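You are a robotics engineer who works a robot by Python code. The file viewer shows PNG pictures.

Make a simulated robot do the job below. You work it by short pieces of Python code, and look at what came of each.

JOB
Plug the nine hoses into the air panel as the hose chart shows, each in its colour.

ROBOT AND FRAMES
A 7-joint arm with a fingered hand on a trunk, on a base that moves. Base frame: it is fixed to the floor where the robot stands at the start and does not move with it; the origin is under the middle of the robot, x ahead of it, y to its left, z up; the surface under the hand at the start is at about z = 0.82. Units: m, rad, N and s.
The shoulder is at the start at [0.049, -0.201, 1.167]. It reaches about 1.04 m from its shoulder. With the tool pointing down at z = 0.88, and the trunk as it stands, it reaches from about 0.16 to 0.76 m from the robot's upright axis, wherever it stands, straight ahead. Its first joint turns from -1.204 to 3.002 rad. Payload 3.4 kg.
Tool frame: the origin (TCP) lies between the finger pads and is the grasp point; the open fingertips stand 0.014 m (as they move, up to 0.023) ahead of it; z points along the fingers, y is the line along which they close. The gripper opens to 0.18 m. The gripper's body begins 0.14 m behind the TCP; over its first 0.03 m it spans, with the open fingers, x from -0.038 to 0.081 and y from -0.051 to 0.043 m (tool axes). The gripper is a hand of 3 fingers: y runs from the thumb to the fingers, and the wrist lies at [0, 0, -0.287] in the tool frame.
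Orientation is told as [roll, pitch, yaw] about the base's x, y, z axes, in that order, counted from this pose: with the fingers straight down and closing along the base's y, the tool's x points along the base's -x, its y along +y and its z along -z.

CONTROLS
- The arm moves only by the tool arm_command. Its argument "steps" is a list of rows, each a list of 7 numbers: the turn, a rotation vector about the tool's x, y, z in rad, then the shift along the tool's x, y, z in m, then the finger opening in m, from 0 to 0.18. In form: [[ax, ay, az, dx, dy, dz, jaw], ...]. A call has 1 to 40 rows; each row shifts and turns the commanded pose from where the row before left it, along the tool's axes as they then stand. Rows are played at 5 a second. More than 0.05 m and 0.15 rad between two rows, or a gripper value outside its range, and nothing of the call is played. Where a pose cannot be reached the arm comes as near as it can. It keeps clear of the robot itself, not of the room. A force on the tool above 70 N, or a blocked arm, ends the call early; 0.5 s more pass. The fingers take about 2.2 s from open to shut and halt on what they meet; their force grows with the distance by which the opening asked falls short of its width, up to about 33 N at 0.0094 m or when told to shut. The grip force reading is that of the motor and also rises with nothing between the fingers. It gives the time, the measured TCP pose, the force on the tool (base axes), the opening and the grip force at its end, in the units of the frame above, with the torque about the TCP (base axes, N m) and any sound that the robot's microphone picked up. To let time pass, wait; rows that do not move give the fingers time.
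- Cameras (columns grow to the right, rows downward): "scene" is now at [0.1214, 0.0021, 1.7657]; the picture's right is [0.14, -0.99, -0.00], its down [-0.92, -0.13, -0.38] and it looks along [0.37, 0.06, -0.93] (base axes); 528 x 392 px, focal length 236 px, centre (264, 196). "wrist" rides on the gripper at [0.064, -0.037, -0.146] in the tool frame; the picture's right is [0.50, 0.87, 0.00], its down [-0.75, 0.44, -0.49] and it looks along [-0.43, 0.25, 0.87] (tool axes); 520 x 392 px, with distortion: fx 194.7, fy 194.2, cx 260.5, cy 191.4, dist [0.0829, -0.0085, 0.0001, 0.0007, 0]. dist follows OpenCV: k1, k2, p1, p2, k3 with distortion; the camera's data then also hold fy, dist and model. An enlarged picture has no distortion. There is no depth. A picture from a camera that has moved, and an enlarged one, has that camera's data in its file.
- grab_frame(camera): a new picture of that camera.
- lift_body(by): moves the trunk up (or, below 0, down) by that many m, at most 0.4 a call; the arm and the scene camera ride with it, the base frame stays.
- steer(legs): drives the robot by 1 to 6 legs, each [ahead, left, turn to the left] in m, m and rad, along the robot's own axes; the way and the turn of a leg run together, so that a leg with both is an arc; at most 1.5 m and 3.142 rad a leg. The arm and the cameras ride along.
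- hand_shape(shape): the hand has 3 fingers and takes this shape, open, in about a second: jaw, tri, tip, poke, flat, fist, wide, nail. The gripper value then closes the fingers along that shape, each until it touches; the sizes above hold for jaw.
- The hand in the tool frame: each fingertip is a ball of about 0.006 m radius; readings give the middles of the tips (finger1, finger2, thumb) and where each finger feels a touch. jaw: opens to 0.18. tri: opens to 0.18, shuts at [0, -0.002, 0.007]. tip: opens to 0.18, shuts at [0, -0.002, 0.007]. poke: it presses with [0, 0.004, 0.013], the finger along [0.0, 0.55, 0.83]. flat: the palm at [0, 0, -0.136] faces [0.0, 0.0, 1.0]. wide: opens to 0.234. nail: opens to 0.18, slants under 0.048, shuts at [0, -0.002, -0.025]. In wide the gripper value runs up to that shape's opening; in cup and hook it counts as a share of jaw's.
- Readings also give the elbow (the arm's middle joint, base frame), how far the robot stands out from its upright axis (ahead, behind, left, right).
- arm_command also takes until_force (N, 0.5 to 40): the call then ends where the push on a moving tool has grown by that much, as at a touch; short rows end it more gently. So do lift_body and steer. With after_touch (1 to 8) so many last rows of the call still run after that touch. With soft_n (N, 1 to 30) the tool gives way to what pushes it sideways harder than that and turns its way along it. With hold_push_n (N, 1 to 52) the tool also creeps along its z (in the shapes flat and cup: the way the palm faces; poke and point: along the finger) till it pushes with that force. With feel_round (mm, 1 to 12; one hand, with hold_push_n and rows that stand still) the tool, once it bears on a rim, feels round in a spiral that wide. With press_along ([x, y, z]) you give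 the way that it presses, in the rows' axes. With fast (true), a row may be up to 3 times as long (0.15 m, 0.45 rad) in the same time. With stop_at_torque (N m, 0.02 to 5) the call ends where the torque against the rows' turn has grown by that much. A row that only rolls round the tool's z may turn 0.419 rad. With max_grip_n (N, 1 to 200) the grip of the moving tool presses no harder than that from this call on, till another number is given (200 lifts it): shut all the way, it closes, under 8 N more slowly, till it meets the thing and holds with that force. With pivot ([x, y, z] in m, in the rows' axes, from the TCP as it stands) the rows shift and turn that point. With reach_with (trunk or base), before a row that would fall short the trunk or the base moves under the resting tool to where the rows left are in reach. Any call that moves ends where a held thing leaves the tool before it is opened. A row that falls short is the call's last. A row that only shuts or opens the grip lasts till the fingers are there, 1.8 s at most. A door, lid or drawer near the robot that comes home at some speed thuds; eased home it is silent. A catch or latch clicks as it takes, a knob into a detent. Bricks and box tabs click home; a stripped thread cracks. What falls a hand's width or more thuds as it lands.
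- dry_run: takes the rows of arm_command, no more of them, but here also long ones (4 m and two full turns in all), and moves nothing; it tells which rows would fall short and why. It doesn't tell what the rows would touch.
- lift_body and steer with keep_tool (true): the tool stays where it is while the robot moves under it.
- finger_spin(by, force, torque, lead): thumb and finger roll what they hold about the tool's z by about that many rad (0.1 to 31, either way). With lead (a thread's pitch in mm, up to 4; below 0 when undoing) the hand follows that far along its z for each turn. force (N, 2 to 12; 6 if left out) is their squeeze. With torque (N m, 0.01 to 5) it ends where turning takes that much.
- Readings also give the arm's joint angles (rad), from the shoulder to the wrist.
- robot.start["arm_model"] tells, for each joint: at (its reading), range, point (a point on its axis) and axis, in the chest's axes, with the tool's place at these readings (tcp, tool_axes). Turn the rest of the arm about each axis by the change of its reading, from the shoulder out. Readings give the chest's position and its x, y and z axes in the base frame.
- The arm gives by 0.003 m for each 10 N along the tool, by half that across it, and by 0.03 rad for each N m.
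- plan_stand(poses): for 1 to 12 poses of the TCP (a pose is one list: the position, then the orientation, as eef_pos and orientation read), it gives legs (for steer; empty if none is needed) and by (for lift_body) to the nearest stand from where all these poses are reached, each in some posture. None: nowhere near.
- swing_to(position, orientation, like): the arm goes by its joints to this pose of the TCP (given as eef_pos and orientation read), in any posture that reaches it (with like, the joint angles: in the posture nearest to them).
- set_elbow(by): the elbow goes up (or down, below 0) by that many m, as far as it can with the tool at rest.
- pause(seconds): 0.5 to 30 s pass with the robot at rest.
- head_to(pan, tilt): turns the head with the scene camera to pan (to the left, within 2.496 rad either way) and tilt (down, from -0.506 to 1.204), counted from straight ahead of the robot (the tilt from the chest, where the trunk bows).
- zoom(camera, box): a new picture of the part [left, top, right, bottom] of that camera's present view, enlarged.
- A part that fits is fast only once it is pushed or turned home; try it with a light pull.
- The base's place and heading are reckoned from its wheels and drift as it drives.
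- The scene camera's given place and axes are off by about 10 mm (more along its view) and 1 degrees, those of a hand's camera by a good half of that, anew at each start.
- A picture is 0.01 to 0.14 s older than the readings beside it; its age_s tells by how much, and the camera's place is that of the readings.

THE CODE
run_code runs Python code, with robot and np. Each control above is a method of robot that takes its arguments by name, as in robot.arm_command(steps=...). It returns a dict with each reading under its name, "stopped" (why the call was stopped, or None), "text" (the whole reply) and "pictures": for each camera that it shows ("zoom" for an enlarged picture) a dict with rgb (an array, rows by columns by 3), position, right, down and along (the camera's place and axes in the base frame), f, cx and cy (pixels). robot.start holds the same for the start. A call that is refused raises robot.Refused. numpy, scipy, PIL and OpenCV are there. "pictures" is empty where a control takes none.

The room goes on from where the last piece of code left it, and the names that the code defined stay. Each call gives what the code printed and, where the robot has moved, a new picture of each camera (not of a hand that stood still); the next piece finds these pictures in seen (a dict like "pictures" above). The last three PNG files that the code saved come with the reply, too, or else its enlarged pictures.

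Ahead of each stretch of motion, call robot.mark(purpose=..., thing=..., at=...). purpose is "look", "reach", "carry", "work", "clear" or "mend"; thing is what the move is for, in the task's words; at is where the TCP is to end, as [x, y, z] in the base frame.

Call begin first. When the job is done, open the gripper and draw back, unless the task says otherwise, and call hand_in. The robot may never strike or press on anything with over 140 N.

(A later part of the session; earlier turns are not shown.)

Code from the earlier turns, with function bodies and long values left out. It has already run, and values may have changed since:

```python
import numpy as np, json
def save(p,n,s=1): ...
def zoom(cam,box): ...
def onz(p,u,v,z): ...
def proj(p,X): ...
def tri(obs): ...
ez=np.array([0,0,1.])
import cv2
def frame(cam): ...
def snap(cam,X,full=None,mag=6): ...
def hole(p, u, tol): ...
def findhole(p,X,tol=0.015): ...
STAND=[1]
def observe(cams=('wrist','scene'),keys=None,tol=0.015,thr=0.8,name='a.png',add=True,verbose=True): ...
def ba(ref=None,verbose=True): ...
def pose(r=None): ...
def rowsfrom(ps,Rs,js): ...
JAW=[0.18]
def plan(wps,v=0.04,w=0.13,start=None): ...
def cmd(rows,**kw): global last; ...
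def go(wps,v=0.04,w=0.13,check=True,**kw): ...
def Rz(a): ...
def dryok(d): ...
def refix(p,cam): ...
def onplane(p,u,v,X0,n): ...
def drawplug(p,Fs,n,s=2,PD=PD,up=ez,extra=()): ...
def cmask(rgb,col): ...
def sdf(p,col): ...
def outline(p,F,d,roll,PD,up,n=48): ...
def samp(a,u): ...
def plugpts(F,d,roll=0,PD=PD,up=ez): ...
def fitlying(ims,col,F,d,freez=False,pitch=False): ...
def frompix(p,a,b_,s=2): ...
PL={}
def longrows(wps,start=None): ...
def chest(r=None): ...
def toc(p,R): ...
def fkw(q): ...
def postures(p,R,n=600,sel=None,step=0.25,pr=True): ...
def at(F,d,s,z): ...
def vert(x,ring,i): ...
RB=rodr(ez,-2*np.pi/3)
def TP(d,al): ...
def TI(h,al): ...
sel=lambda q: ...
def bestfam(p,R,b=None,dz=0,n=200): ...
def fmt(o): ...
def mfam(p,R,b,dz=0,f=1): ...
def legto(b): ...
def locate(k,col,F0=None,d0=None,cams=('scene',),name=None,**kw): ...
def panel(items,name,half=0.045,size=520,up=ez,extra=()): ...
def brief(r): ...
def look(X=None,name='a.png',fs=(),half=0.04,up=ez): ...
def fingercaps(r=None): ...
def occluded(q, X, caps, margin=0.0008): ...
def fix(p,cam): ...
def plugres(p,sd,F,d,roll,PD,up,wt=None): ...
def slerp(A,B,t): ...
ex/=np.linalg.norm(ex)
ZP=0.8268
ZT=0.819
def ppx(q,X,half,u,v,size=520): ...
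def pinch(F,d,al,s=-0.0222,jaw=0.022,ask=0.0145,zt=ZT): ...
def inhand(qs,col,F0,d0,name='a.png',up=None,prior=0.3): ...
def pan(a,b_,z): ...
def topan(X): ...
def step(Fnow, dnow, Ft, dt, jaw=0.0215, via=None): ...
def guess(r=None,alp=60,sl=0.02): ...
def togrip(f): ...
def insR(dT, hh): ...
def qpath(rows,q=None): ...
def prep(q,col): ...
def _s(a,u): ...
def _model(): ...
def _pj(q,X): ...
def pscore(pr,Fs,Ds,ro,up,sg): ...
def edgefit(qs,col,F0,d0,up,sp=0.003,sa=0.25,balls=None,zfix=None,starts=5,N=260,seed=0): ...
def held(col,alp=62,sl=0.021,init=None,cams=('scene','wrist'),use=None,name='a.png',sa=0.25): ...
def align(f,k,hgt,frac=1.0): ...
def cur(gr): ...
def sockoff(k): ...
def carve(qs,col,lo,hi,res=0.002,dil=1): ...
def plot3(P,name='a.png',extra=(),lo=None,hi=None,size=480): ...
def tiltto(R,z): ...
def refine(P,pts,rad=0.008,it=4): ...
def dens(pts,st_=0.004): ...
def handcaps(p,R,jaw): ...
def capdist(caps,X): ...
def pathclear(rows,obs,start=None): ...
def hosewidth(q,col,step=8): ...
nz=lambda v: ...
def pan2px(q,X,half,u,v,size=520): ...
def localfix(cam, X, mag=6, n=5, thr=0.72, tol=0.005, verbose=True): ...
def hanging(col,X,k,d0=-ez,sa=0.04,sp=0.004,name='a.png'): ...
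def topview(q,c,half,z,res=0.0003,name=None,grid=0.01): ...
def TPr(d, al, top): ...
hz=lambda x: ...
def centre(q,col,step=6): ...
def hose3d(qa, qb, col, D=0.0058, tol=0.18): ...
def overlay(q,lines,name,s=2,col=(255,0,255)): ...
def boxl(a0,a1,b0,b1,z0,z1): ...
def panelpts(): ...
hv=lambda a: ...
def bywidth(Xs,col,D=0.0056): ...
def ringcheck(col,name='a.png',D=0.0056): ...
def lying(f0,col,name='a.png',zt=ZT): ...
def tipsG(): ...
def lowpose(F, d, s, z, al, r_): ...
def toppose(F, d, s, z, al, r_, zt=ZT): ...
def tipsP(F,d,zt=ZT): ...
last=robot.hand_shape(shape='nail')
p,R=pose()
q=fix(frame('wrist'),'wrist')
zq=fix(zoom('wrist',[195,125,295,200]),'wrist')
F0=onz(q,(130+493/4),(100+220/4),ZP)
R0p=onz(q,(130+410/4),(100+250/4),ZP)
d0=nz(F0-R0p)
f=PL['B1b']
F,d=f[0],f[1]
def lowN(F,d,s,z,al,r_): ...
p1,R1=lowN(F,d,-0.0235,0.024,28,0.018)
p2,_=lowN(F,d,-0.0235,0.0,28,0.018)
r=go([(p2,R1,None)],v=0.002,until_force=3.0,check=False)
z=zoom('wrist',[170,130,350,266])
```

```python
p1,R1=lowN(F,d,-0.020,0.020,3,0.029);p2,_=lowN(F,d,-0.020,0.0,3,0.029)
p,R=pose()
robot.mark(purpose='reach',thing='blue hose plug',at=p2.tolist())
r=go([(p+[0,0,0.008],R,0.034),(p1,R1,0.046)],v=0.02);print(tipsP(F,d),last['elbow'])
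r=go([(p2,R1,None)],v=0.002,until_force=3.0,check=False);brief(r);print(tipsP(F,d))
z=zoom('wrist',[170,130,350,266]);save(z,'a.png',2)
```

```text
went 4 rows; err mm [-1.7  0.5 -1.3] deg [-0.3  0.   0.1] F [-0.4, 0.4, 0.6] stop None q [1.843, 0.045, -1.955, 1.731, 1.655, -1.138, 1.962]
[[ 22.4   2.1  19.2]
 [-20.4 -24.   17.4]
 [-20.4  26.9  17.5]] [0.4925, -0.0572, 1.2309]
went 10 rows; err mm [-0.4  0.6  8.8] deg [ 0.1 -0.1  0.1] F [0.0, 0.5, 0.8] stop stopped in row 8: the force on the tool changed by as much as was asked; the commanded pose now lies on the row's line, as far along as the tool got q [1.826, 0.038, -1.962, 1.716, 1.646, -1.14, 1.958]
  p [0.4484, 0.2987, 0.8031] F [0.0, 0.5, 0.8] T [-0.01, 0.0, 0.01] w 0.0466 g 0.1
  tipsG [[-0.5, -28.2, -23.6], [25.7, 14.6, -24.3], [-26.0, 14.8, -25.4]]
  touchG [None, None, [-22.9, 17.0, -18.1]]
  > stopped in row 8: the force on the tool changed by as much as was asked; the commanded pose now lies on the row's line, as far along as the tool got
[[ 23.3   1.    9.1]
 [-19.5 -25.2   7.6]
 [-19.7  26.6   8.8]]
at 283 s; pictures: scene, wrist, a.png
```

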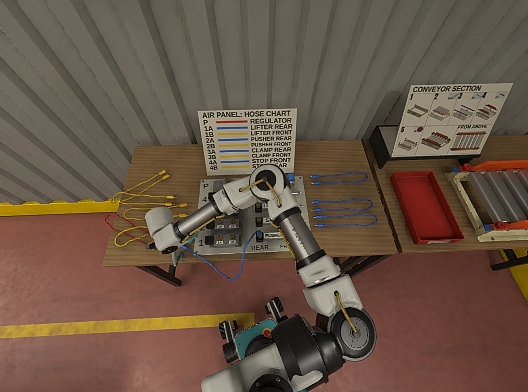

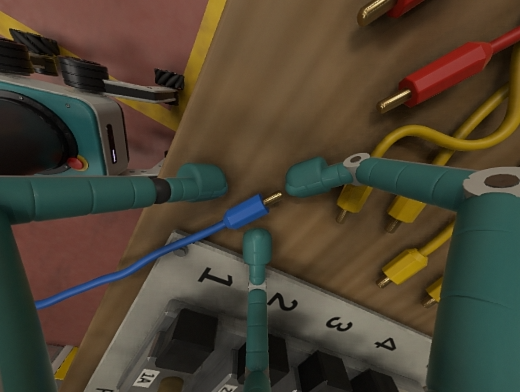

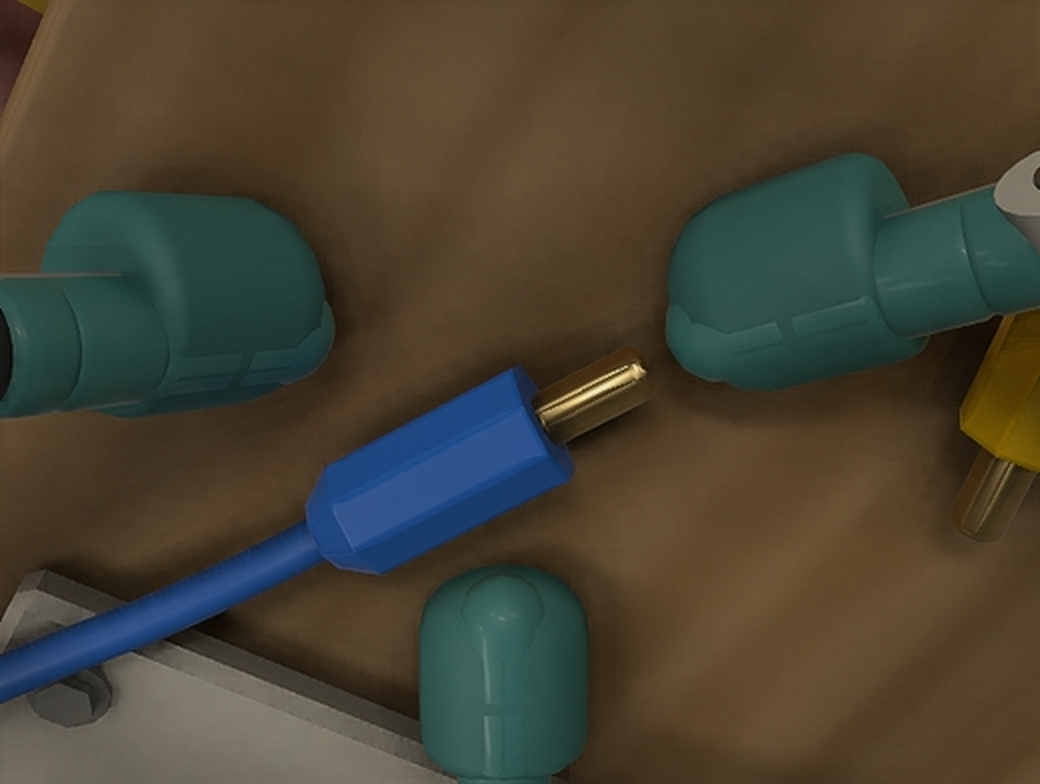

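```python
p,R=pose();l=np.cross(ez,d);hd=np.degrees(np.arctan2(d[1],d[0]))
Rv=TP(hv(hd+30),0)
c1=at(F,d,-0.009,ZT+0.012-0.0255)+0.003*l;c2=at(F,d,-0.0165,ZT+0.0092-0.0255)+0.004*l
robot.mark(purpose='reach',thing='blue hose plug',at=c2.tolist())
r=go([(c1,Rv,0.044),(c2,Rv,0.032)],v=0.008,w=0.12,check=False);print(tipsP(F,d));brief(r)
r=cmd([[0,0,0,0,0,0,0.008]],max_grip_n=8);brief(r);print(tipsP(F,d))
z=zoom('wrist',[170,130,350,266]);save(z,'a.png',2)
```

```text
went 6 rows; err mm [0.3 1.2 0.4] deg [-0.1 -0.   0.1] F [0.2, 0.2, -0.2] stop None q [1.815, 0.038, -1.937, 1.716, 1.674, -1.196, 1.426]
[[  3.9  16.    8.9]
 [-15.6 -18.4   9.2]
 [-35.5  15.7   9.3]]
  p [0.4402, 0.2898, 0.8031] F [0.2, 0.2, -0.2] T [-0.01, 0.02, 0.0] w 0.033 g 0.1
  tipsG [[-0.7, -22.6, -24.7], [19.5, 11.5, -25.1], [-20.0, 11.8, -25.2]]
  p [0.4403, 0.2898, 0.803] F [-0.1, 0.7, 0.5] T [-0.01, -0.03, 0.01] w 0.0219 g 7.9
  tipsG [[-0.9, -13.4, -27.2], [13.8, 7.9, -25.8], [-13.4, 8.1, -27.3]]
  > mean force: [0.0, -0.06, -0.06]
  touchG [[3.3, -11.4, -25.9], [10.6, 4.7, -27.7], [-9.2, 9.1, -26.5]]
[[ -4.1  11.6  11.2]
 [-15.3 -11.7   9.8]
 [-29.   11.8  11.3]]
at 286 s; pictures: scene, wrist, a.png
```

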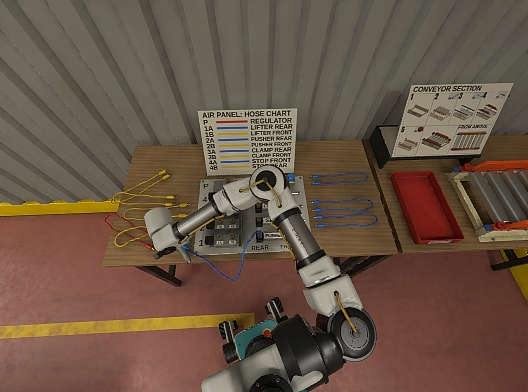

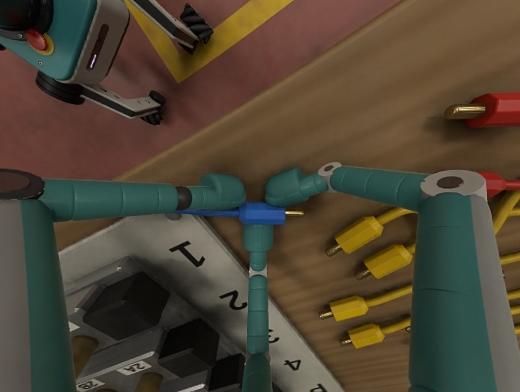

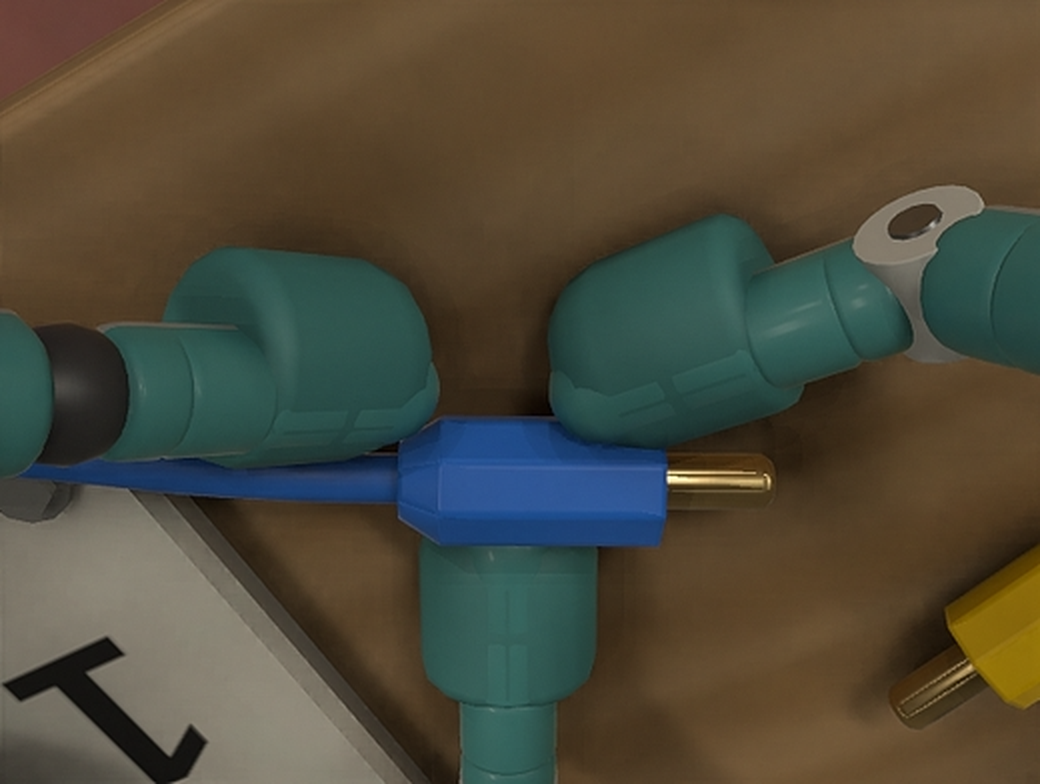

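```python
p,R=pose()
Ra=TP(hv(150),0)
robot.mark(purpose='carry',thing='blue hose plug',at=[0.385,0.19,0.865])
r=go([(p+[0,0,0.03],R,None),(np.array([0.385,0.19,0.865]),Ra,None)],v=0.03,w=0.14);brief(r)
if r['grasp_force']>4 and r['gripper_width']>0.015:
    last=robot.steer(legs=[legto([-0.15,-0.03,0.35])]);brief(last);STAND[0]+=1
    print(last['robot x, y, heading'],last['joint angles'],last['elbow'])
```

```text
went 8 rows; err mm [ 0.5 -1.7 -1.3] deg [ 0.2 -0.1 -0.5] F [-1.0, -0.1, 0.2] stop None q [1.906, 0.26, -1.862, 2.15, 1.656, -1.257, 0.663]
  p [0.3855, 0.1883, 0.8637] F [-1.0, -0.1, 0.2] T [0.02, -0.01, 0.0] w 0.0216 g 7.9
  tipsG [[0.2, -13.0, -27.7], [13.1, 8.5, -25.9], [-14.0, 7.5, -25.8]]
  touchG [[4.1, -10.5, -25.7], [11.1, 6.6, -26.8], [-9.3, 7.5, -27.4]]
  p [0.216, 0.188, 0.8653] F [0.0, -0.2, 1.1] T [0.02, -0.01, -0.07] w 0.0175 g 5.4
  tipsG [[-0.5, -12.5, -26.9], [12.6, 7.3, -24.8], [-11.6, 7.6, -26.4]]
  touchG [[2.5, -9.4, -26.5], [9.6, 3.6, -25.8], [-8.0, 3.0, -26.8]]
[-0.1536, -0.0357, 0.353] [1.908, 0.262, -1.862, 2.15, 1.658, -1.258, 0.665] [0.3299, -0.1417, 1.2623]
at 290 s; pictures: scene, wrist
```

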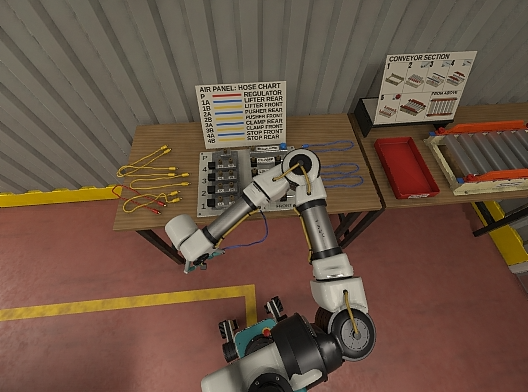

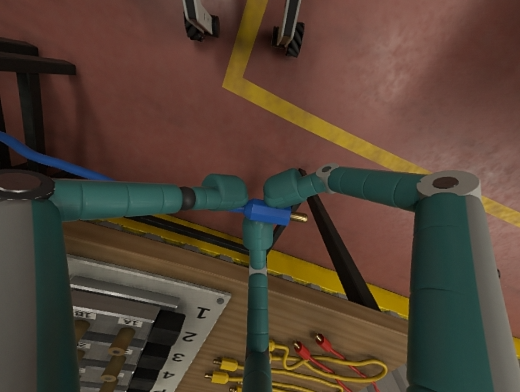

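```python
Rh=TP(hv(180),np.radians(-32))
wps=[(np.array([0.24,0.09,0.72]),TP(hv(170),np.radians(-18)),None),(np.array([0.30,0.02,0.575]),Rh,None)]
rows=plan(wps,0.04,0.13);print(len(rows));print(qpath(rows).round(2));print(robot.dry_run(steps=rows)['text'])
```

```text
9
[[ 1.89  0.28 -1.95  2.22  1.52 -1.24  0.66  0.  ]
 [ 1.86  0.28 -2.05  2.28  1.37 -1.24  0.66  0.  ]
 [ 1.83  0.27 -2.16  2.31  1.21 -1.25  0.67  0.  ]
 [ 1.79  0.26 -2.26  2.32  1.05 -1.26  0.67  0.  ]
 [ 1.73  0.25 -2.37  2.32  0.89 -1.28  0.69  0.  ]
 [ 1.67  0.25 -2.47  2.28  0.73 -1.29  0.71  0.  ]
 [ 1.61  0.25 -2.55  2.23  0.59 -1.3   0.73  0.  ]
 [ 1.49  0.31 -2.56  2.15  0.45 -1.34  0.66  0.  ]
 [ 1.38  0.36 -2.56  2.05  0.32 -1.36  0.6   0.  ]]
every row is in reach
fingertips at the last pose, as now bent (base frame): [[0.276, 0.019, 0.59], [0.293, 0.032, 0.599], [0.292, 0.009, 0.6]]
at 293 s; pictures: scene, wrist
```

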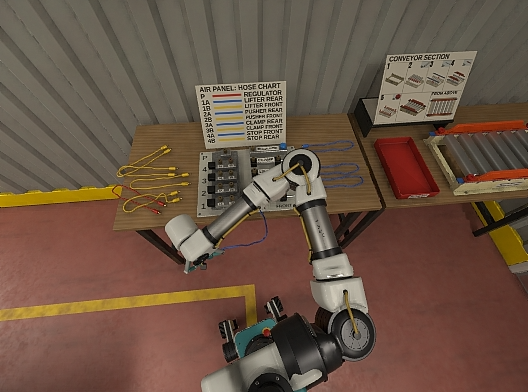

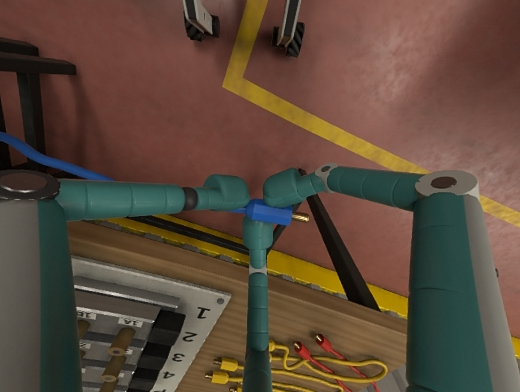

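```python
Q=qpath(rows);E=np.array([fkw(q[:7])[2][3] for q in Q]);Wr=np.array([fkw(q[:7])[2][5] for q in Q]);print(np.c_[E,Wr].round(2))
assert E[:,2].min()>0.98
robot.mark(purpose='carry',thing='blue hose plug',at=[0.30,0.02,0.575])
r=go(wps,check=False);brief(r);print(r['elbow'])
```

```text
[[ 0.33 -0.15  1.25  0.2   0.17  1.12]
 [ 0.34 -0.15  1.24  0.18  0.15  1.09]
 [ 0.34 -0.14  1.22  0.17  0.13  1.05]
 [ 0.34 -0.14  1.21  0.16  0.12  1.01]
 [ 0.34 -0.14  1.18  0.15  0.1   0.98]
 [ 0.34 -0.14  1.16  0.14  0.08  0.94]
 [ 0.34 -0.15  1.13  0.14  0.06  0.9 ]
 [ 0.33 -0.17  1.09  0.14  0.04  0.86]
 [ 0.32 -0.2   1.05  0.15  0.02  0.82]]
went 9 rows; err mm [ 1.7 -0.6 -1.3] deg [-0.1 -0.1  0.2] F [-0.8, -0.1, 0.4] stop None q [1.112, 0.555, -2.203, 2.049, 0.195, -1.501, 0.272]
  p [0.3017, 0.0194, 0.5737] F [-0.8, -0.1, 0.4] T [0.0, -0.01, 0.02] w 0.0142 g 5.4
  tipsG [[-1.6, -11.7, -26.3], [11.9, 7.2, -23.6], [-9.8, 5.1, -26.9]]
  touchG [[1.8, -9.1, -25.2], [9.0, 4.3, -25.2], [-6.3, 2.3, -25.5]]
[0.2861, -0.2747, 0.9762]
at 295 s; pictures: scene, wrist
```

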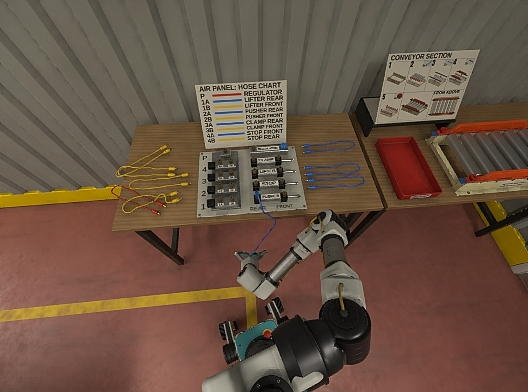

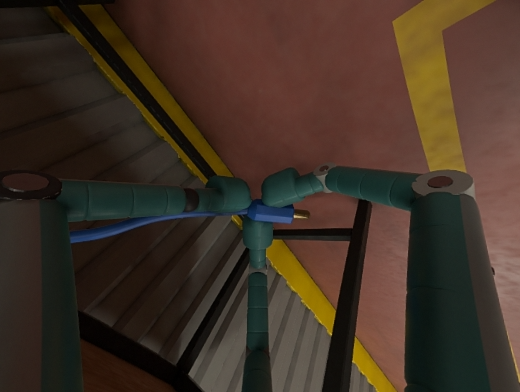

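```python
robot.mark(purpose='clear',thing='blue hose plug',at=[0.30,0.02,0.575])
last=robot.hand_shape(shape='jaw');JAW[0]=0.18;brief(last)
last=robot.pause(seconds=2.0)
a=frame('wrist');save(a,'a.png',2);q=snap('scene',np.array([0.36,0.0,0.62]),mag=3);save(q,'b.png',2)
```

```text
p [0.3015, 0.0195, 0.5736] F [-0.1, -0.1, 0.2] T [-0.03, -0.02, 0.01] w 0.1753 g 0.0
  tipsG [[-0.8, -91.2, 8.6], [79.0, 45.5, 8.3], [-81.6, 46.8, 7.2]]
at 299 s; pictures: scene, wrist, a.png, b.png
```

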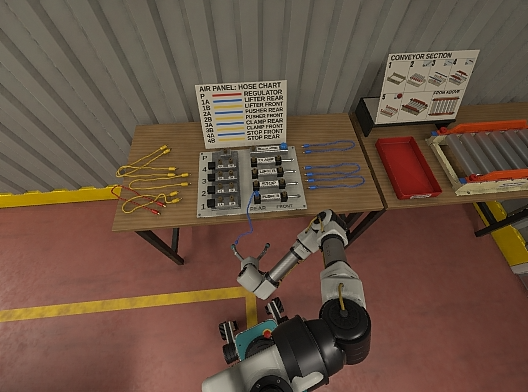

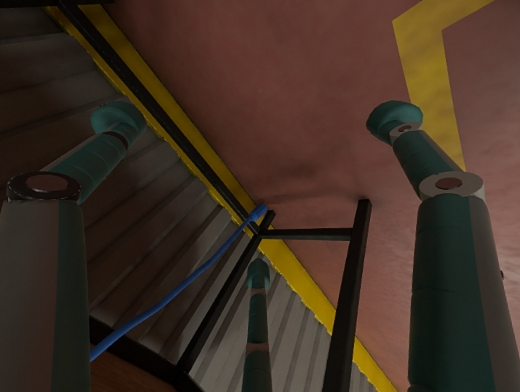

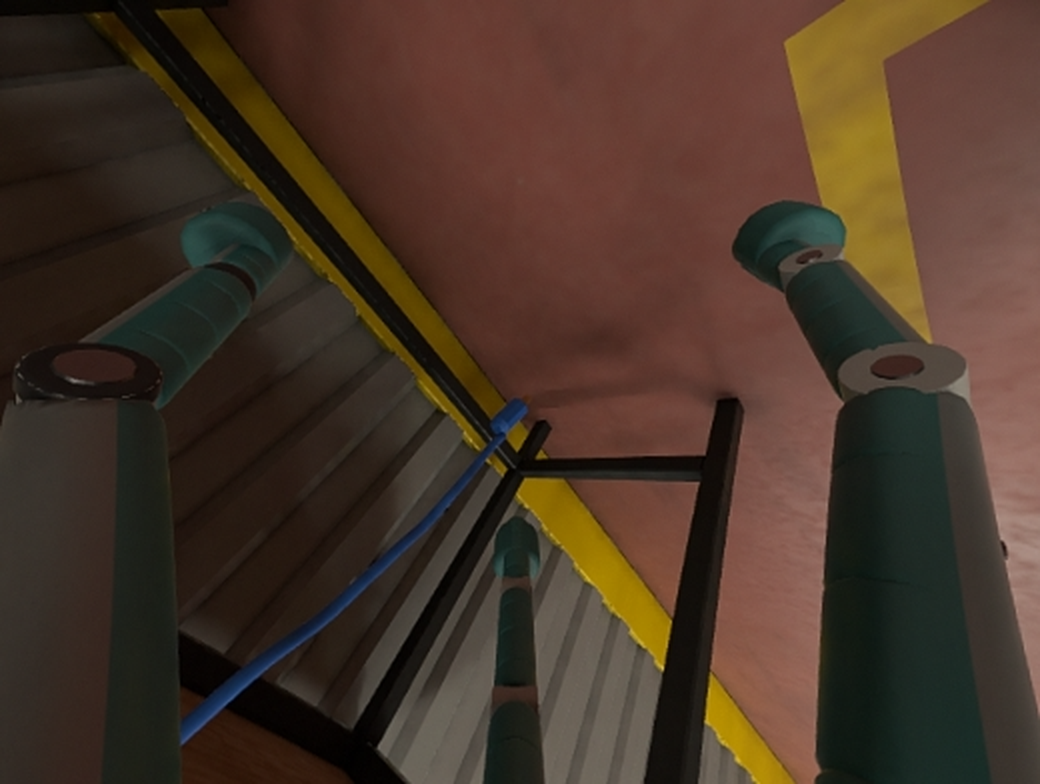

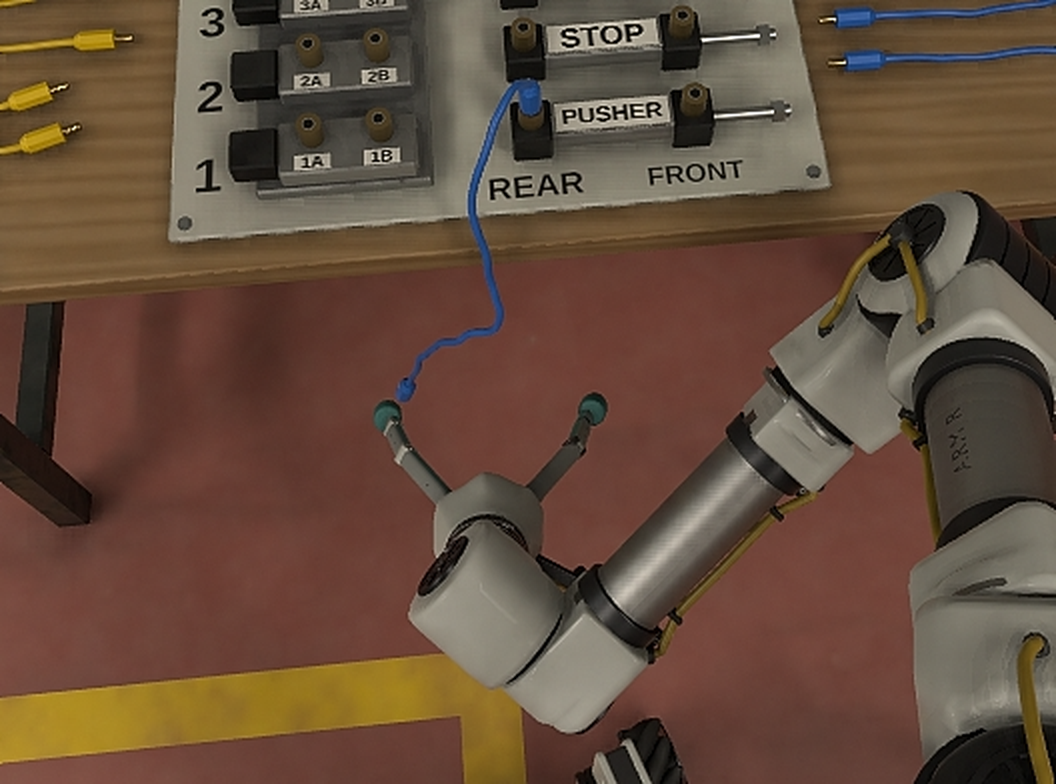

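```python
o=observe(cams=('scene',),tol=0.025,name=None);vo=ba(verbose=False)
qw=fix(frame('wrist'),'wrist');qs_=fix(snap('scene',np.array([0.36,0.0,0.62]),mag=3),'scene')
X=tri([(qw,510/2,416/2),(qs_,404/2,388/2)]);print(X)
```

```text
scene P [ 1.2 -1.6] 0.87 | scene 4A [ 1.1 -1.4] 0.81 | scene 4B [ 1.1 -1.4] 0.8 | scene 3B [ 1.  -1.3] 0.81 | scene REG [ 0.7 -1.5] 0.85 | scene CR [ 0.9 -1.5] 0.81 | scene CF [ 0.7 -1.4] 0.82 | 
rms mm 0.05 max 0.19 cal [[ 2.4 -4.1  6.5  6.5  3.3  4.2]
 [-0.5  1.5  3.2 -3.7 10.8 -5.7]] sd wrist [0.4 0.4 0.7 0.6 0.7 0.9] stands [[-0.1 -1.2 -2.2]
 [-0.8  1.4  2.2]
 [-1.1  1.5  2.1]
 [-0.9  1.3  1.8]] sd sock [1.06 1.12 0.64]
(array([0.40055495, 0.09885696, 0.50819442]), [np.float64(0.002538431807313167), np.float64(0.0025384318073131424)])
at 303 s; pictures: 1136_zoom.png, 1137_zoom.png, 1140_zoom.png
```

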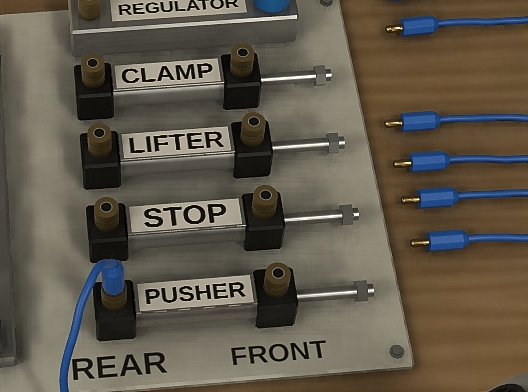

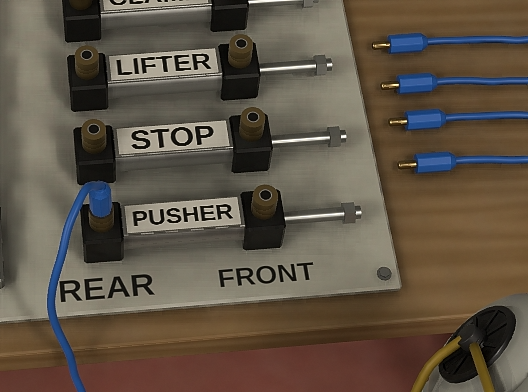

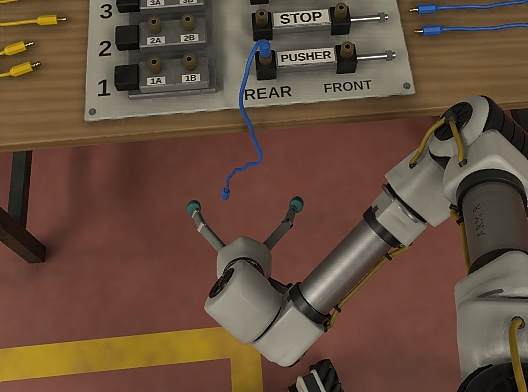

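```python
def blob(q,col):
    # centre of the thickest part of the colour mask (the plug's body)
    m=cmask(q['rgb'],col)[0].astype(np.uint8);D=cv2.distanceTransform(m,cv2.DIST_L2,5);w=np.clip(D-0.72*D.max(),0,None)
    n,lab=cv2.connectedComponents((w>0).astype(np.uint8));w=w*(lab==lab.flat[D.argmax()])
    v,u=np.mgrid[:m.shape[0],:m.shape[1]];return (u*w).sum()/w.sum()+0.5,(v*w).sum()/w.sum()+0.5,D.max()
def hangfit(X,col,d0=-ez,sa=0.15,name='a.png',cams=('scene','wrist'),up=None,magw=4):
    qs=[fix(snap(c,X,mag=6 if c=='scene' else magw),c) for c in cams]
    hp=0.035
    ob=[]
    for q in qs:
        u=proj(q,X);h=hp*q['f']/((X-q['position'])@q['along']);q2=dict(q);im=np.zeros_like(q['rgb']);a,b=max(0,int(u[0]-h)),max(0,int(u[1]-h));im[b:int(u[1]+h),a:int(u[0]+h)]=q['rgb'][b:int(u[1]+h),a:int(u[0]+h)];q2['rgb']=im
        ob.append((q,*blob(q2,col)[:2]))
    C,e=tri(ob);up=-ex if up is None else up
    f=edgefit(qs,col,C+0.0135*d0,d0,up,sp=0.002,sa=sa,starts=3)
    print('blob',C.round(4),'miss mm',round(2000*e[0],1),'F',f[0].round(4),'d',f[1].round(3),'roll',round(np.degrees(f[2])%45))
    if name: panel([(q,[f],C) for q in qs],name,half=0.035,up=up)
    return f
import time
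X=X[0] if isinstance(X,tuple) else X
f=hangfit(X,'blue');time.sleep(0.5);f=hangfit(f[0]-0.013*f[1],'blue',name='b.png')
```

```text
code171:6: RuntimeWarning: invalid value encountered in scalar divide
  v,u=np.mgrid[:m.shape[0],:m.shape[1]];return (u*w).sum()/w.sum()+0.5,(v*w).sum()/w.sum()+0.5,D.max()
code68:11: RuntimeWarning: invalid value encountered in cast
  H,Wd=a.shape[:2];x=np.clip(u[...,0]-0.5,0,Wd-1.001);y=np.clip(u[...,1]-0.5,0,H-1.001);i=y.astype(int);j=x.astype(int);fy=y-i;fx=x-j
Traceback (most recent call last):
  File "code68", line 62, in sc
    Fs,D,ro=unp(x);s=sum(pscore(pr,Fs,D,ro,up,sg if pr['q']['f']/np.linalg.norm(F0-pr['q']['position'])>2500 else max(0.9,{3.0:1.6,1.6:0.9,0.9:0.9}[sg])) for pr in prs)
                     ~~~^^^^^^^^^^^^^^^^^^^^^^^^^^^^^^^^^^^^^^^^^^^^^^^^^^^^^^^^^^^^^^^^^^^^^^^^^^^^^^^^^^^^^^^^^^^^^^^^^^^^^^^^^^^^^^^^^^^^^^^^^^^^^^^^^^^^^^^^^^^^^^^^
  File "code68", line 62, in <genexpr>
    Fs,D,ro=unp(x);s=sum(pscore(pr,Fs,D,ro,up,sg if pr['q']['f']/np.linalg.norm(F0-pr['q']['position'])>2500 else max(0.9,{3.0:1.6,1.6:0.9,0.9:0.9}[sg])) for pr in prs)
                         ~~~~~~^^^^^^^^^^^^^^^^^^^^^^^^^^^^^^^^^^^^^^^^^^^^^^^^^^^^^^^^^^^^^^^^^^^^^^^^^^^^^^^^^^^^^^^^^^^^^^^^^^^^^^^^^^^^^^^^^^^^^^^^^^
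  File "code68", line 40, in pscore
    free=(1-_s(pr['teal'],u))*~hose*vis*np.minimum(1,ln/ppm+0.3)
            ~~^^^^^^^^^^^^^^
  File "code68", line 13, in _s
    return a[i,j]*(1-fy)*(1-fx)+a[i+1,j]*fy*(1-fx)+a[i,j+1]*(1-fy)*fx+a[i+1,j+1]*fy*fx
           ~^^^^^
IndexError: index -9223372036854775808 is out of bounds for axis 0 with size 392
at 303 s; pictures: 1142_zoom.png, 1144_zoom.png
```

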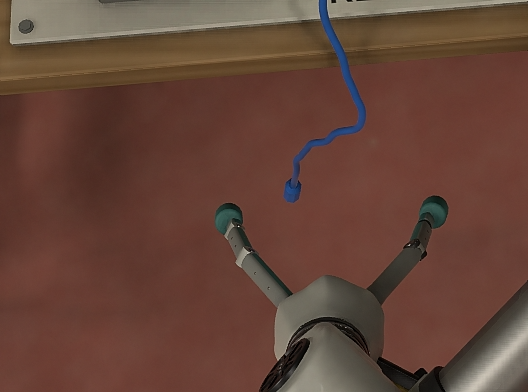

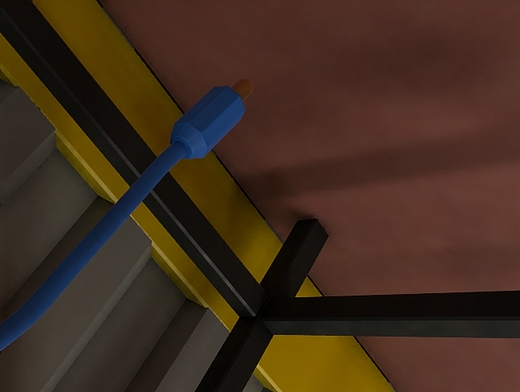

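```python
def blobs(X,col,hp=0.06,cams=('scene','wrist'),magw=3):
    qs=[fix(snap(c,X,mag=6 if c=='scene' else magw),c) for c in cams];ob=[]
    for q in qs:
        u=proj(q,X);h=hp*q['f']/((X-q['position'])@q['along']);q2=dict(q);im=np.zeros_like(q['rgb']);a,b=max(0,int(u[0]-h)),max(0,int(u[1]-h));im[b:int(u[1]+h),a:int(u[0]+h)]=q['rgb'][b:int(u[1]+h),a:int(u[0]+h)];q2['rgb']=im
        ob.append((q,*blob(q2,col)[:2]))
    C,e=tri(ob);return C,2*e[0],qs
for i in range(8):
    C,e,qs=blobs(X,'blue');print(last['clock'],C.round(4),round(e*1000,1))
    last=robot.pause(seconds=0.5 if i<4 else 1.1)
```

```text
298.2 [0.397  0.0584 0.5038] 0.7
303.9 [0.3978 0.0574 0.5037] 1.3
304.5 [0.3978 0.0575 0.5035] 1.4
305.0 [0.3979 0.0574 0.5034] 1.3
305.5 [0.3979 0.0575 0.5033] 1.4
306.6 [0.3979 0.0575 0.5033] 1.4
307.7 [0.3979 0.0575 0.5034] 1.4
308.8 [0.3979 0.0574 0.5035] 1.4
at 310 s; pictures: scene, wrist, 1178_zoom.png, 1181_zoom.png, 1183_zoom.png
```

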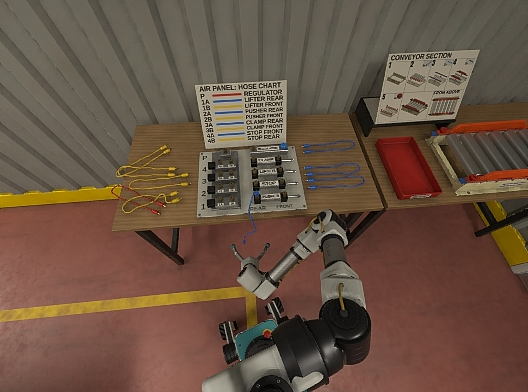

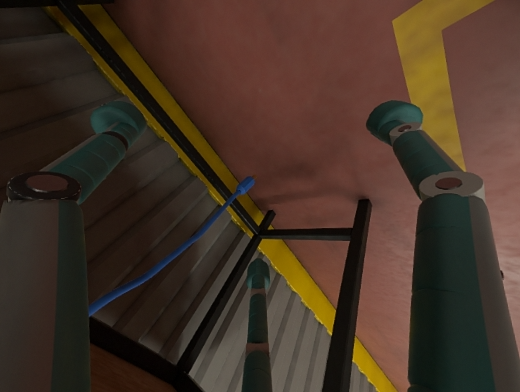

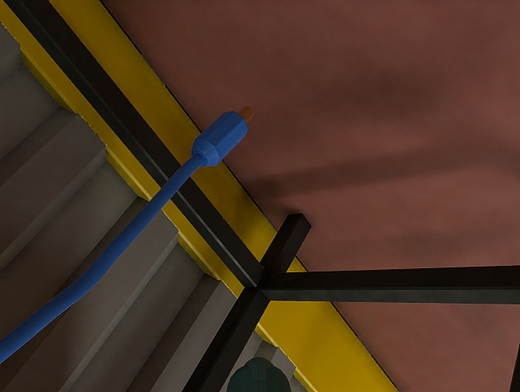

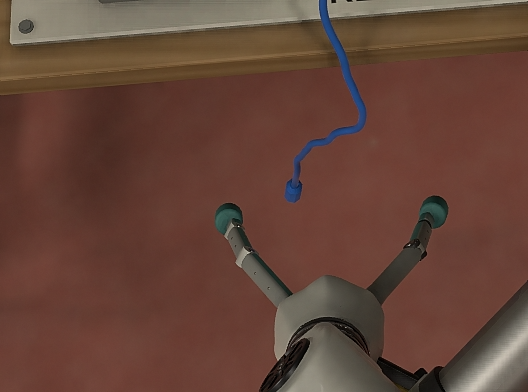

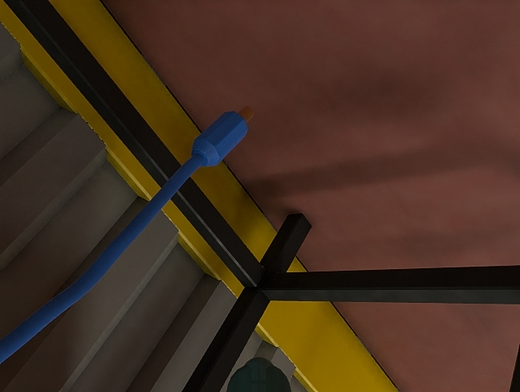

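```python
def hangfit(X,col,d0=-ez,sa=0.15,name='a.png',up=None,hp=0.05,balls=None):
    C,e,qs=blobs(X,col,hp=hp,magw=4);up=-ex if up is None else up
    f=edgefit(qs,col,C+0.0135*d0,d0,up,sp=0.002,sa=sa,starts=3)
    print('blob',C.round(4),'miss mm',round(1000*e,1),'F',f[0].round(4),'d',f[1].round(3),'roll',round(np.degrees(f[2])%45))
    if name: panel([(q,[f],C) for q in qs],name,half=0.035,up=up)
    return f
def chuckpose(F,d,h,lam,s=-0.0185):
    # hand round a free plug: finger1 and the hand's lean toward h, lean lam (deg) from the plug's axis
    h=nz(h-(h@d)*d);la=np.radians(lam);z=np.cos(la)*d-np.sin(la)*h;y=-(np.cos(la)*h+np.sin(la)*d);RG=np.c_[np.cross(y,z),y,z]
    return F+s*d-RG@np.array([0,0.001*(lam/28)**2,0.007]),RG@RB
def tabledist(X):
    X=np.atleast_2d(X);dx=np.maximum(0.383+0.05*(-X[:,1])*(X[:,1]<0)*0-X[:,0],0);dz=np.maximum(np.maximum(X[:,2]-0.822,0.74-X[:,2]),0);dy=np.maximum(X[:,1]-0.62,0);return np.sqrt(dx**2+dy**2+dz**2)
def armroom(q):
    p,R,P=fkw(q);t=np.linspace(0,1,12)[:,None];S,E,Wc=P[1],P[3],P[5]
    return [round(float(a),3) for a in (tabledist(S+t*(E-S)).min()-0.07,tabledist(E+t*(Wc-E)).min()-0.06,tabledist(Wc+t*(p-0.14*R[:,2]-Wc)).min()-0.06)]
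f=hangfit(C,'blue');F,d=f[0],f[1]
for hd_ in (180,160):
    pc,Rc=chuckpose(F,d,hv(hd_),28);pre=pc+0.035*hv(hd_)
    rows=plan([(pre,Rc,0.045),(pc,Rc,0.04)]);Q=qpath(rows);print(hd_,Q[-1].round(2),fkw(Q[-1,:7])[2][[3,5]].round(3).tolist(),armroom(Q[-1,:7]))
print(armroom(last['joint angles']))
```

```text
scores [np.float64(1.2), np.float64(1.2), np.float64(1.0)] tip spread mm [0.  0.2 0.1] ang [0.  0.1 0. ]
blob [0.3987 0.0577 0.5026] miss mm 1.7 F [0.4004 0.0609 0.4872] d [ 0.071  0.14  -0.988] roll 30
180 [ 1.1   0.53 -2.17  1.68  0.14 -1.09  0.29  0.  ] [[0.284, -0.267, 0.967], [0.242, 0.024, 0.752]] [0.106, 0.065, 0.053]
160 [ 1.03  0.46 -2.03  1.64  0.31 -1.26  0.43  0.  ] [[0.274, -0.242, 0.946], [0.25, 0.07, 0.759]] [0.095, 0.064, 0.045]
[0.11, 0.114, 0.105]
at 310 s; pictures: a.png
```

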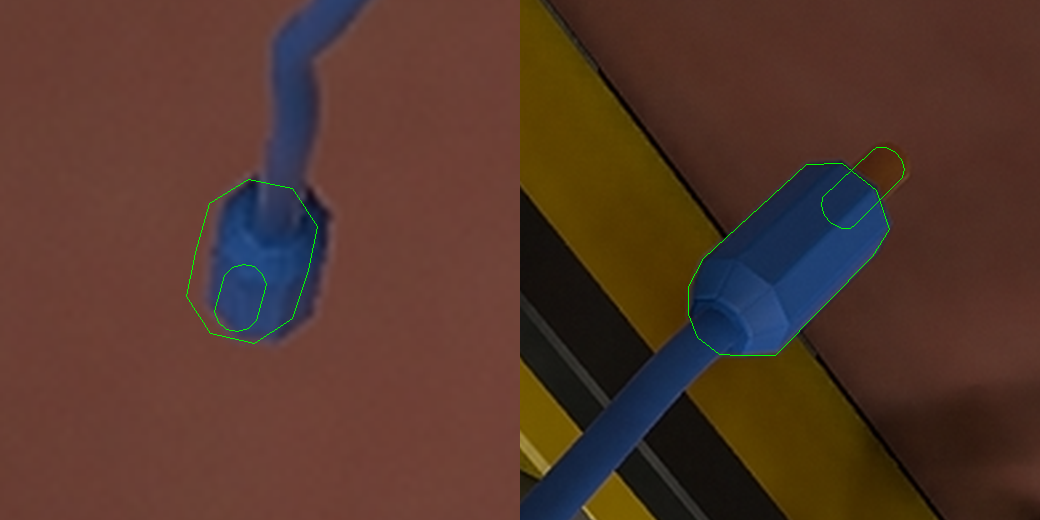

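```python
qprev=fix(snap('wrist',F-0.013*d,mag=4),'wrist')
C0=F-0.0135*d;d=nz(d-ez);F=C0+0.0135*d;h=hv(172)
pc,Rc=chuckpose(F,d,h,28);pre=pc+0.028*h
robot.mark(purpose='reach',thing='blue hose plug',at=pc.tolist())
r=go([(pre,Rc,0.042)],v=0.02);print(r['elbow'],armroom(r['joint angles']))
qn=fix(snap('wrist',C0,mag=4),'wrist');qs_=fix(snap('scene',C0,mag=6),'scene')
f=edgefit([qprev,qn],'blue',F,d,-ex,sp=0.003,sa=0.1,starts=3);print(f)
panel([(q,[f],C0) for q in (qprev,qn,qs_)],'a.png',half=0.035,up=-ex)
```

```text
went 9 rows; err mm [-1.7  0.5  1. ] deg [ 0.2 -0.1 -0.5] F [0.1, 0.6, 1.0] stop None q [1.056, 0.456, -2.093, 1.714, 0.286, -1.278, 0.286]
[0.2779, -0.2425, 0.951] [0.097, 0.079, 0.07]
scores [np.float64(-0.3), np.float64(-0.8), np.float64(-0.8)] tip spread mm [0.  0.9 1.2] ang [0.  0.7 0.8]
(array([0.40303762, 0.06029318, 0.48259151]), array([ 0.02660326,  0.120146  , -0.99239972]), np.float64(0.539298597058745))
at 312 s; pictures: scene, wrist, a.png
```

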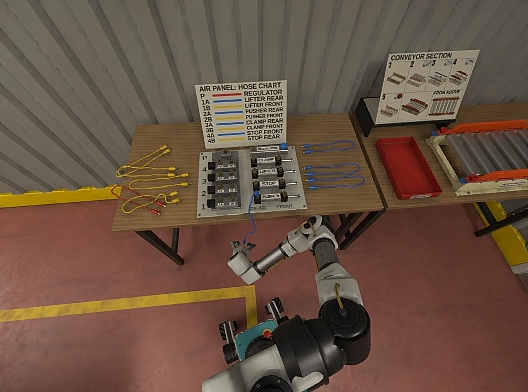

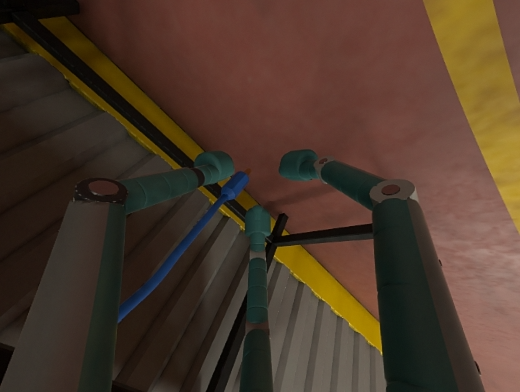

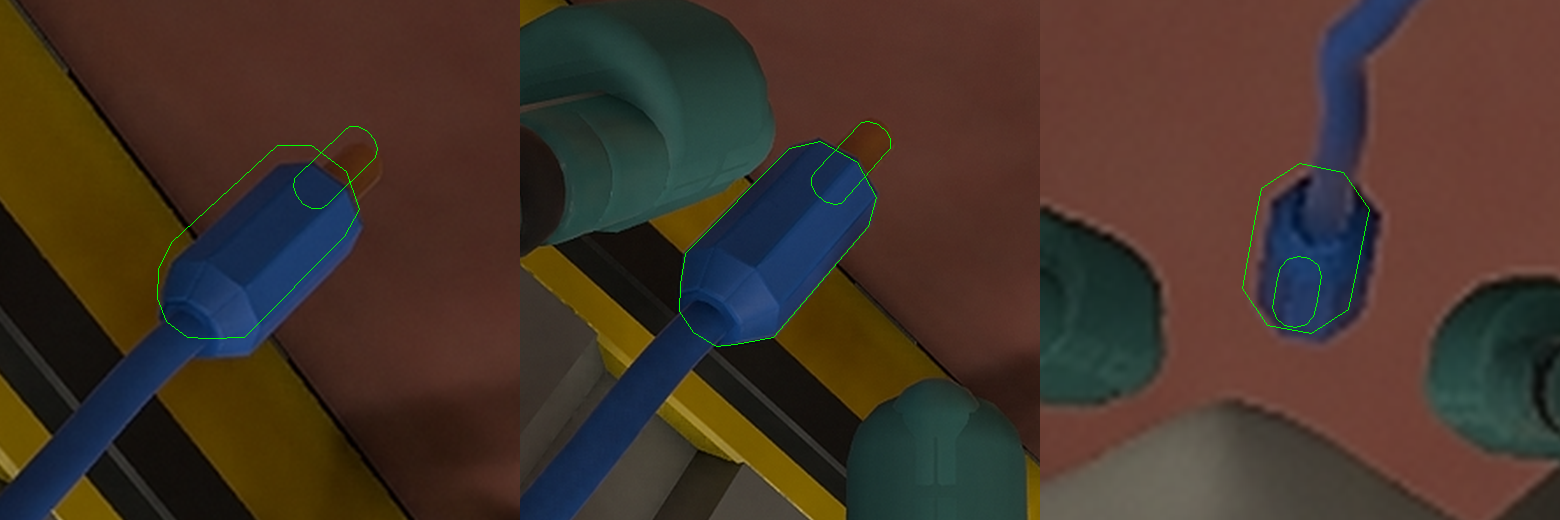

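```python
p,R=pose();RG=R@RB.T
f1=edgefit([qn],'blue',f[0],f[1],-ex,sp=0.008,sa=0.1,starts=4);print(f1)
f2=hangfit(C0,'blue',name=None,hp=0.03)
for g in (f,f1,f2): print((RG.T@(g[0]-0.0185*g[1]-p)*1000).round(1),(RG.T@g[1]).round(2))
panel([(qn,[f1],C0),(qs_,[f1],C0),(qs_,[f2],C0)],'a.png',half=0.035,up=-ex)
print(last['chest position'])
```

```text
scores [np.float64(39.7), np.float64(39.7), np.float64(39.6), np.float64(34.4)] tip spread mm [0.  0.1 0.  3.3] ang [0.  0.1 0.1 1.2]
(array([0.40435655, 0.06080411, 0.48134312]), array([ 0.01150934,  0.11880514, -0.99285088]), np.float64(0.5597061106577873))
scores [np.float64(18.3), np.float64(18.2), np.float64(18.1)] tip spread mm [0.  0.1 0.1] ang [0.  0.1 0.1]
blob [0.3986 0.057  0.5014] miss mm 0.1 F [0.4021 0.0599 0.4836] d [ 0.055  0.129 -0.99 ] roll 33
[-1.1 27.1 28.1] [ 0.05 -0.48  0.87]
[-0.5 27.8 29.9] [ 0.05 -0.49  0.87]
[-1.8 26.5 26.5] [ 0.06 -0.46  0.89]
[-0.1231, -0.025, 1.1698]
at 312 s; pictures: a.png
```

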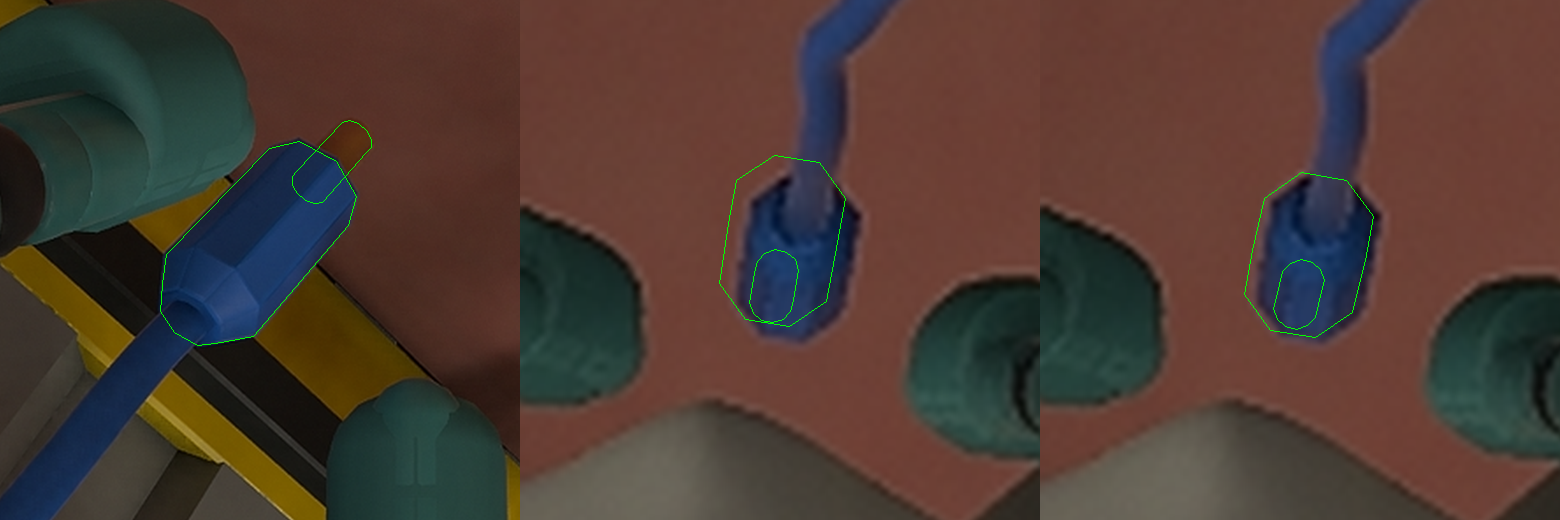

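```python
F,d=f[0]-[0,0.0005,0],f[1]
pc,Rc=chuckpose(F,d,h,27)
r=go([(pc,Rc,0.030)],v=0.01,check=False)
qn=fix(snap('wrist',F-0.013*d,mag=4),'wrist');g=edgefit([qn],'blue',F,d,-ex,sp=0.002,sa=0.06,starts=2)
p,R=pose();RG=R@RB.T;a_=RG.T@(g[0]-p);dG=RG.T@g[1];sx=(0.007-a_[2])/dG[2];print('axis in tip plane',((a_+sx*dG)*1000).round(1),'s',round(sx*1000,1),dG.round(2))
panel([(qn,[g],F-0.013*d)],'b.png',half=0.035,up=-ex)
if np.linalg.norm((a_+sx*dG)[:2]-[0,0.001])<0.0035 and -0.022<sx<-0.015:
    r=cmd([[0,0,0,0,0,0,0.006]],max_grip_n=5);brief(r)
    f=held('blue',init=g[:2],use=('wrist',))
```

```text
went 4 rows; err mm [-0.3 -0.4 -0.1] deg [-0.   0.   0.4] F [0.5, -0.9, -0.6] stop None q [1.065, 0.508, -2.066, 1.667, 0.286, -1.141, 0.262]
scores [np.float64(34.7), np.float64(34.7)] tip spread mm [0.  0.1] ang [0.  0.1]
axis in tip plane [2.2 0.4 7. ] s -17.9 [ 0.   -0.46  0.89]
  p [0.398, 0.057, 0.5066] F [-0.3, -0.1, 0.2] T [0.03, -0.02, -0.02] w 0.0141 g 5.5
  tipsG [[0.1, -12.9, 7.0], [11.8, 6.0, 7.3], [-11.0, 5.8, 6.4]]
  > mean force: [0.12, 0.01, -0.11]
  touchG [[-0.3, -8.0, 8.0], [7.6, 3.2, 5.8], [-6.9, 4.3, 6.4]]
scores [np.float64(20.6), np.float64(20.6), np.float64(20.5), np.float64(20.5), np.float64(20.5)] tip spread mm [0.  0.1 0.1 0.1 0.2] ang [0.  0.1 0.1 0.1 0.2]
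F [0.4059 0.0602 0.4846] d [ 0.164  0.123 -0.979] tilt from down 11.8 | G: F [ 1.5 -3.8 23.2] alpha 70.7 side 1.4 ball dist [np.float64(14.0), np.float64(11.4), np.float64(12.6)] ball s [np.float64(-12.3), np.float64(-18.0), np.float64(-19.3)]
at 315 s; pictures: scene, wrist, b.png, a.png
```

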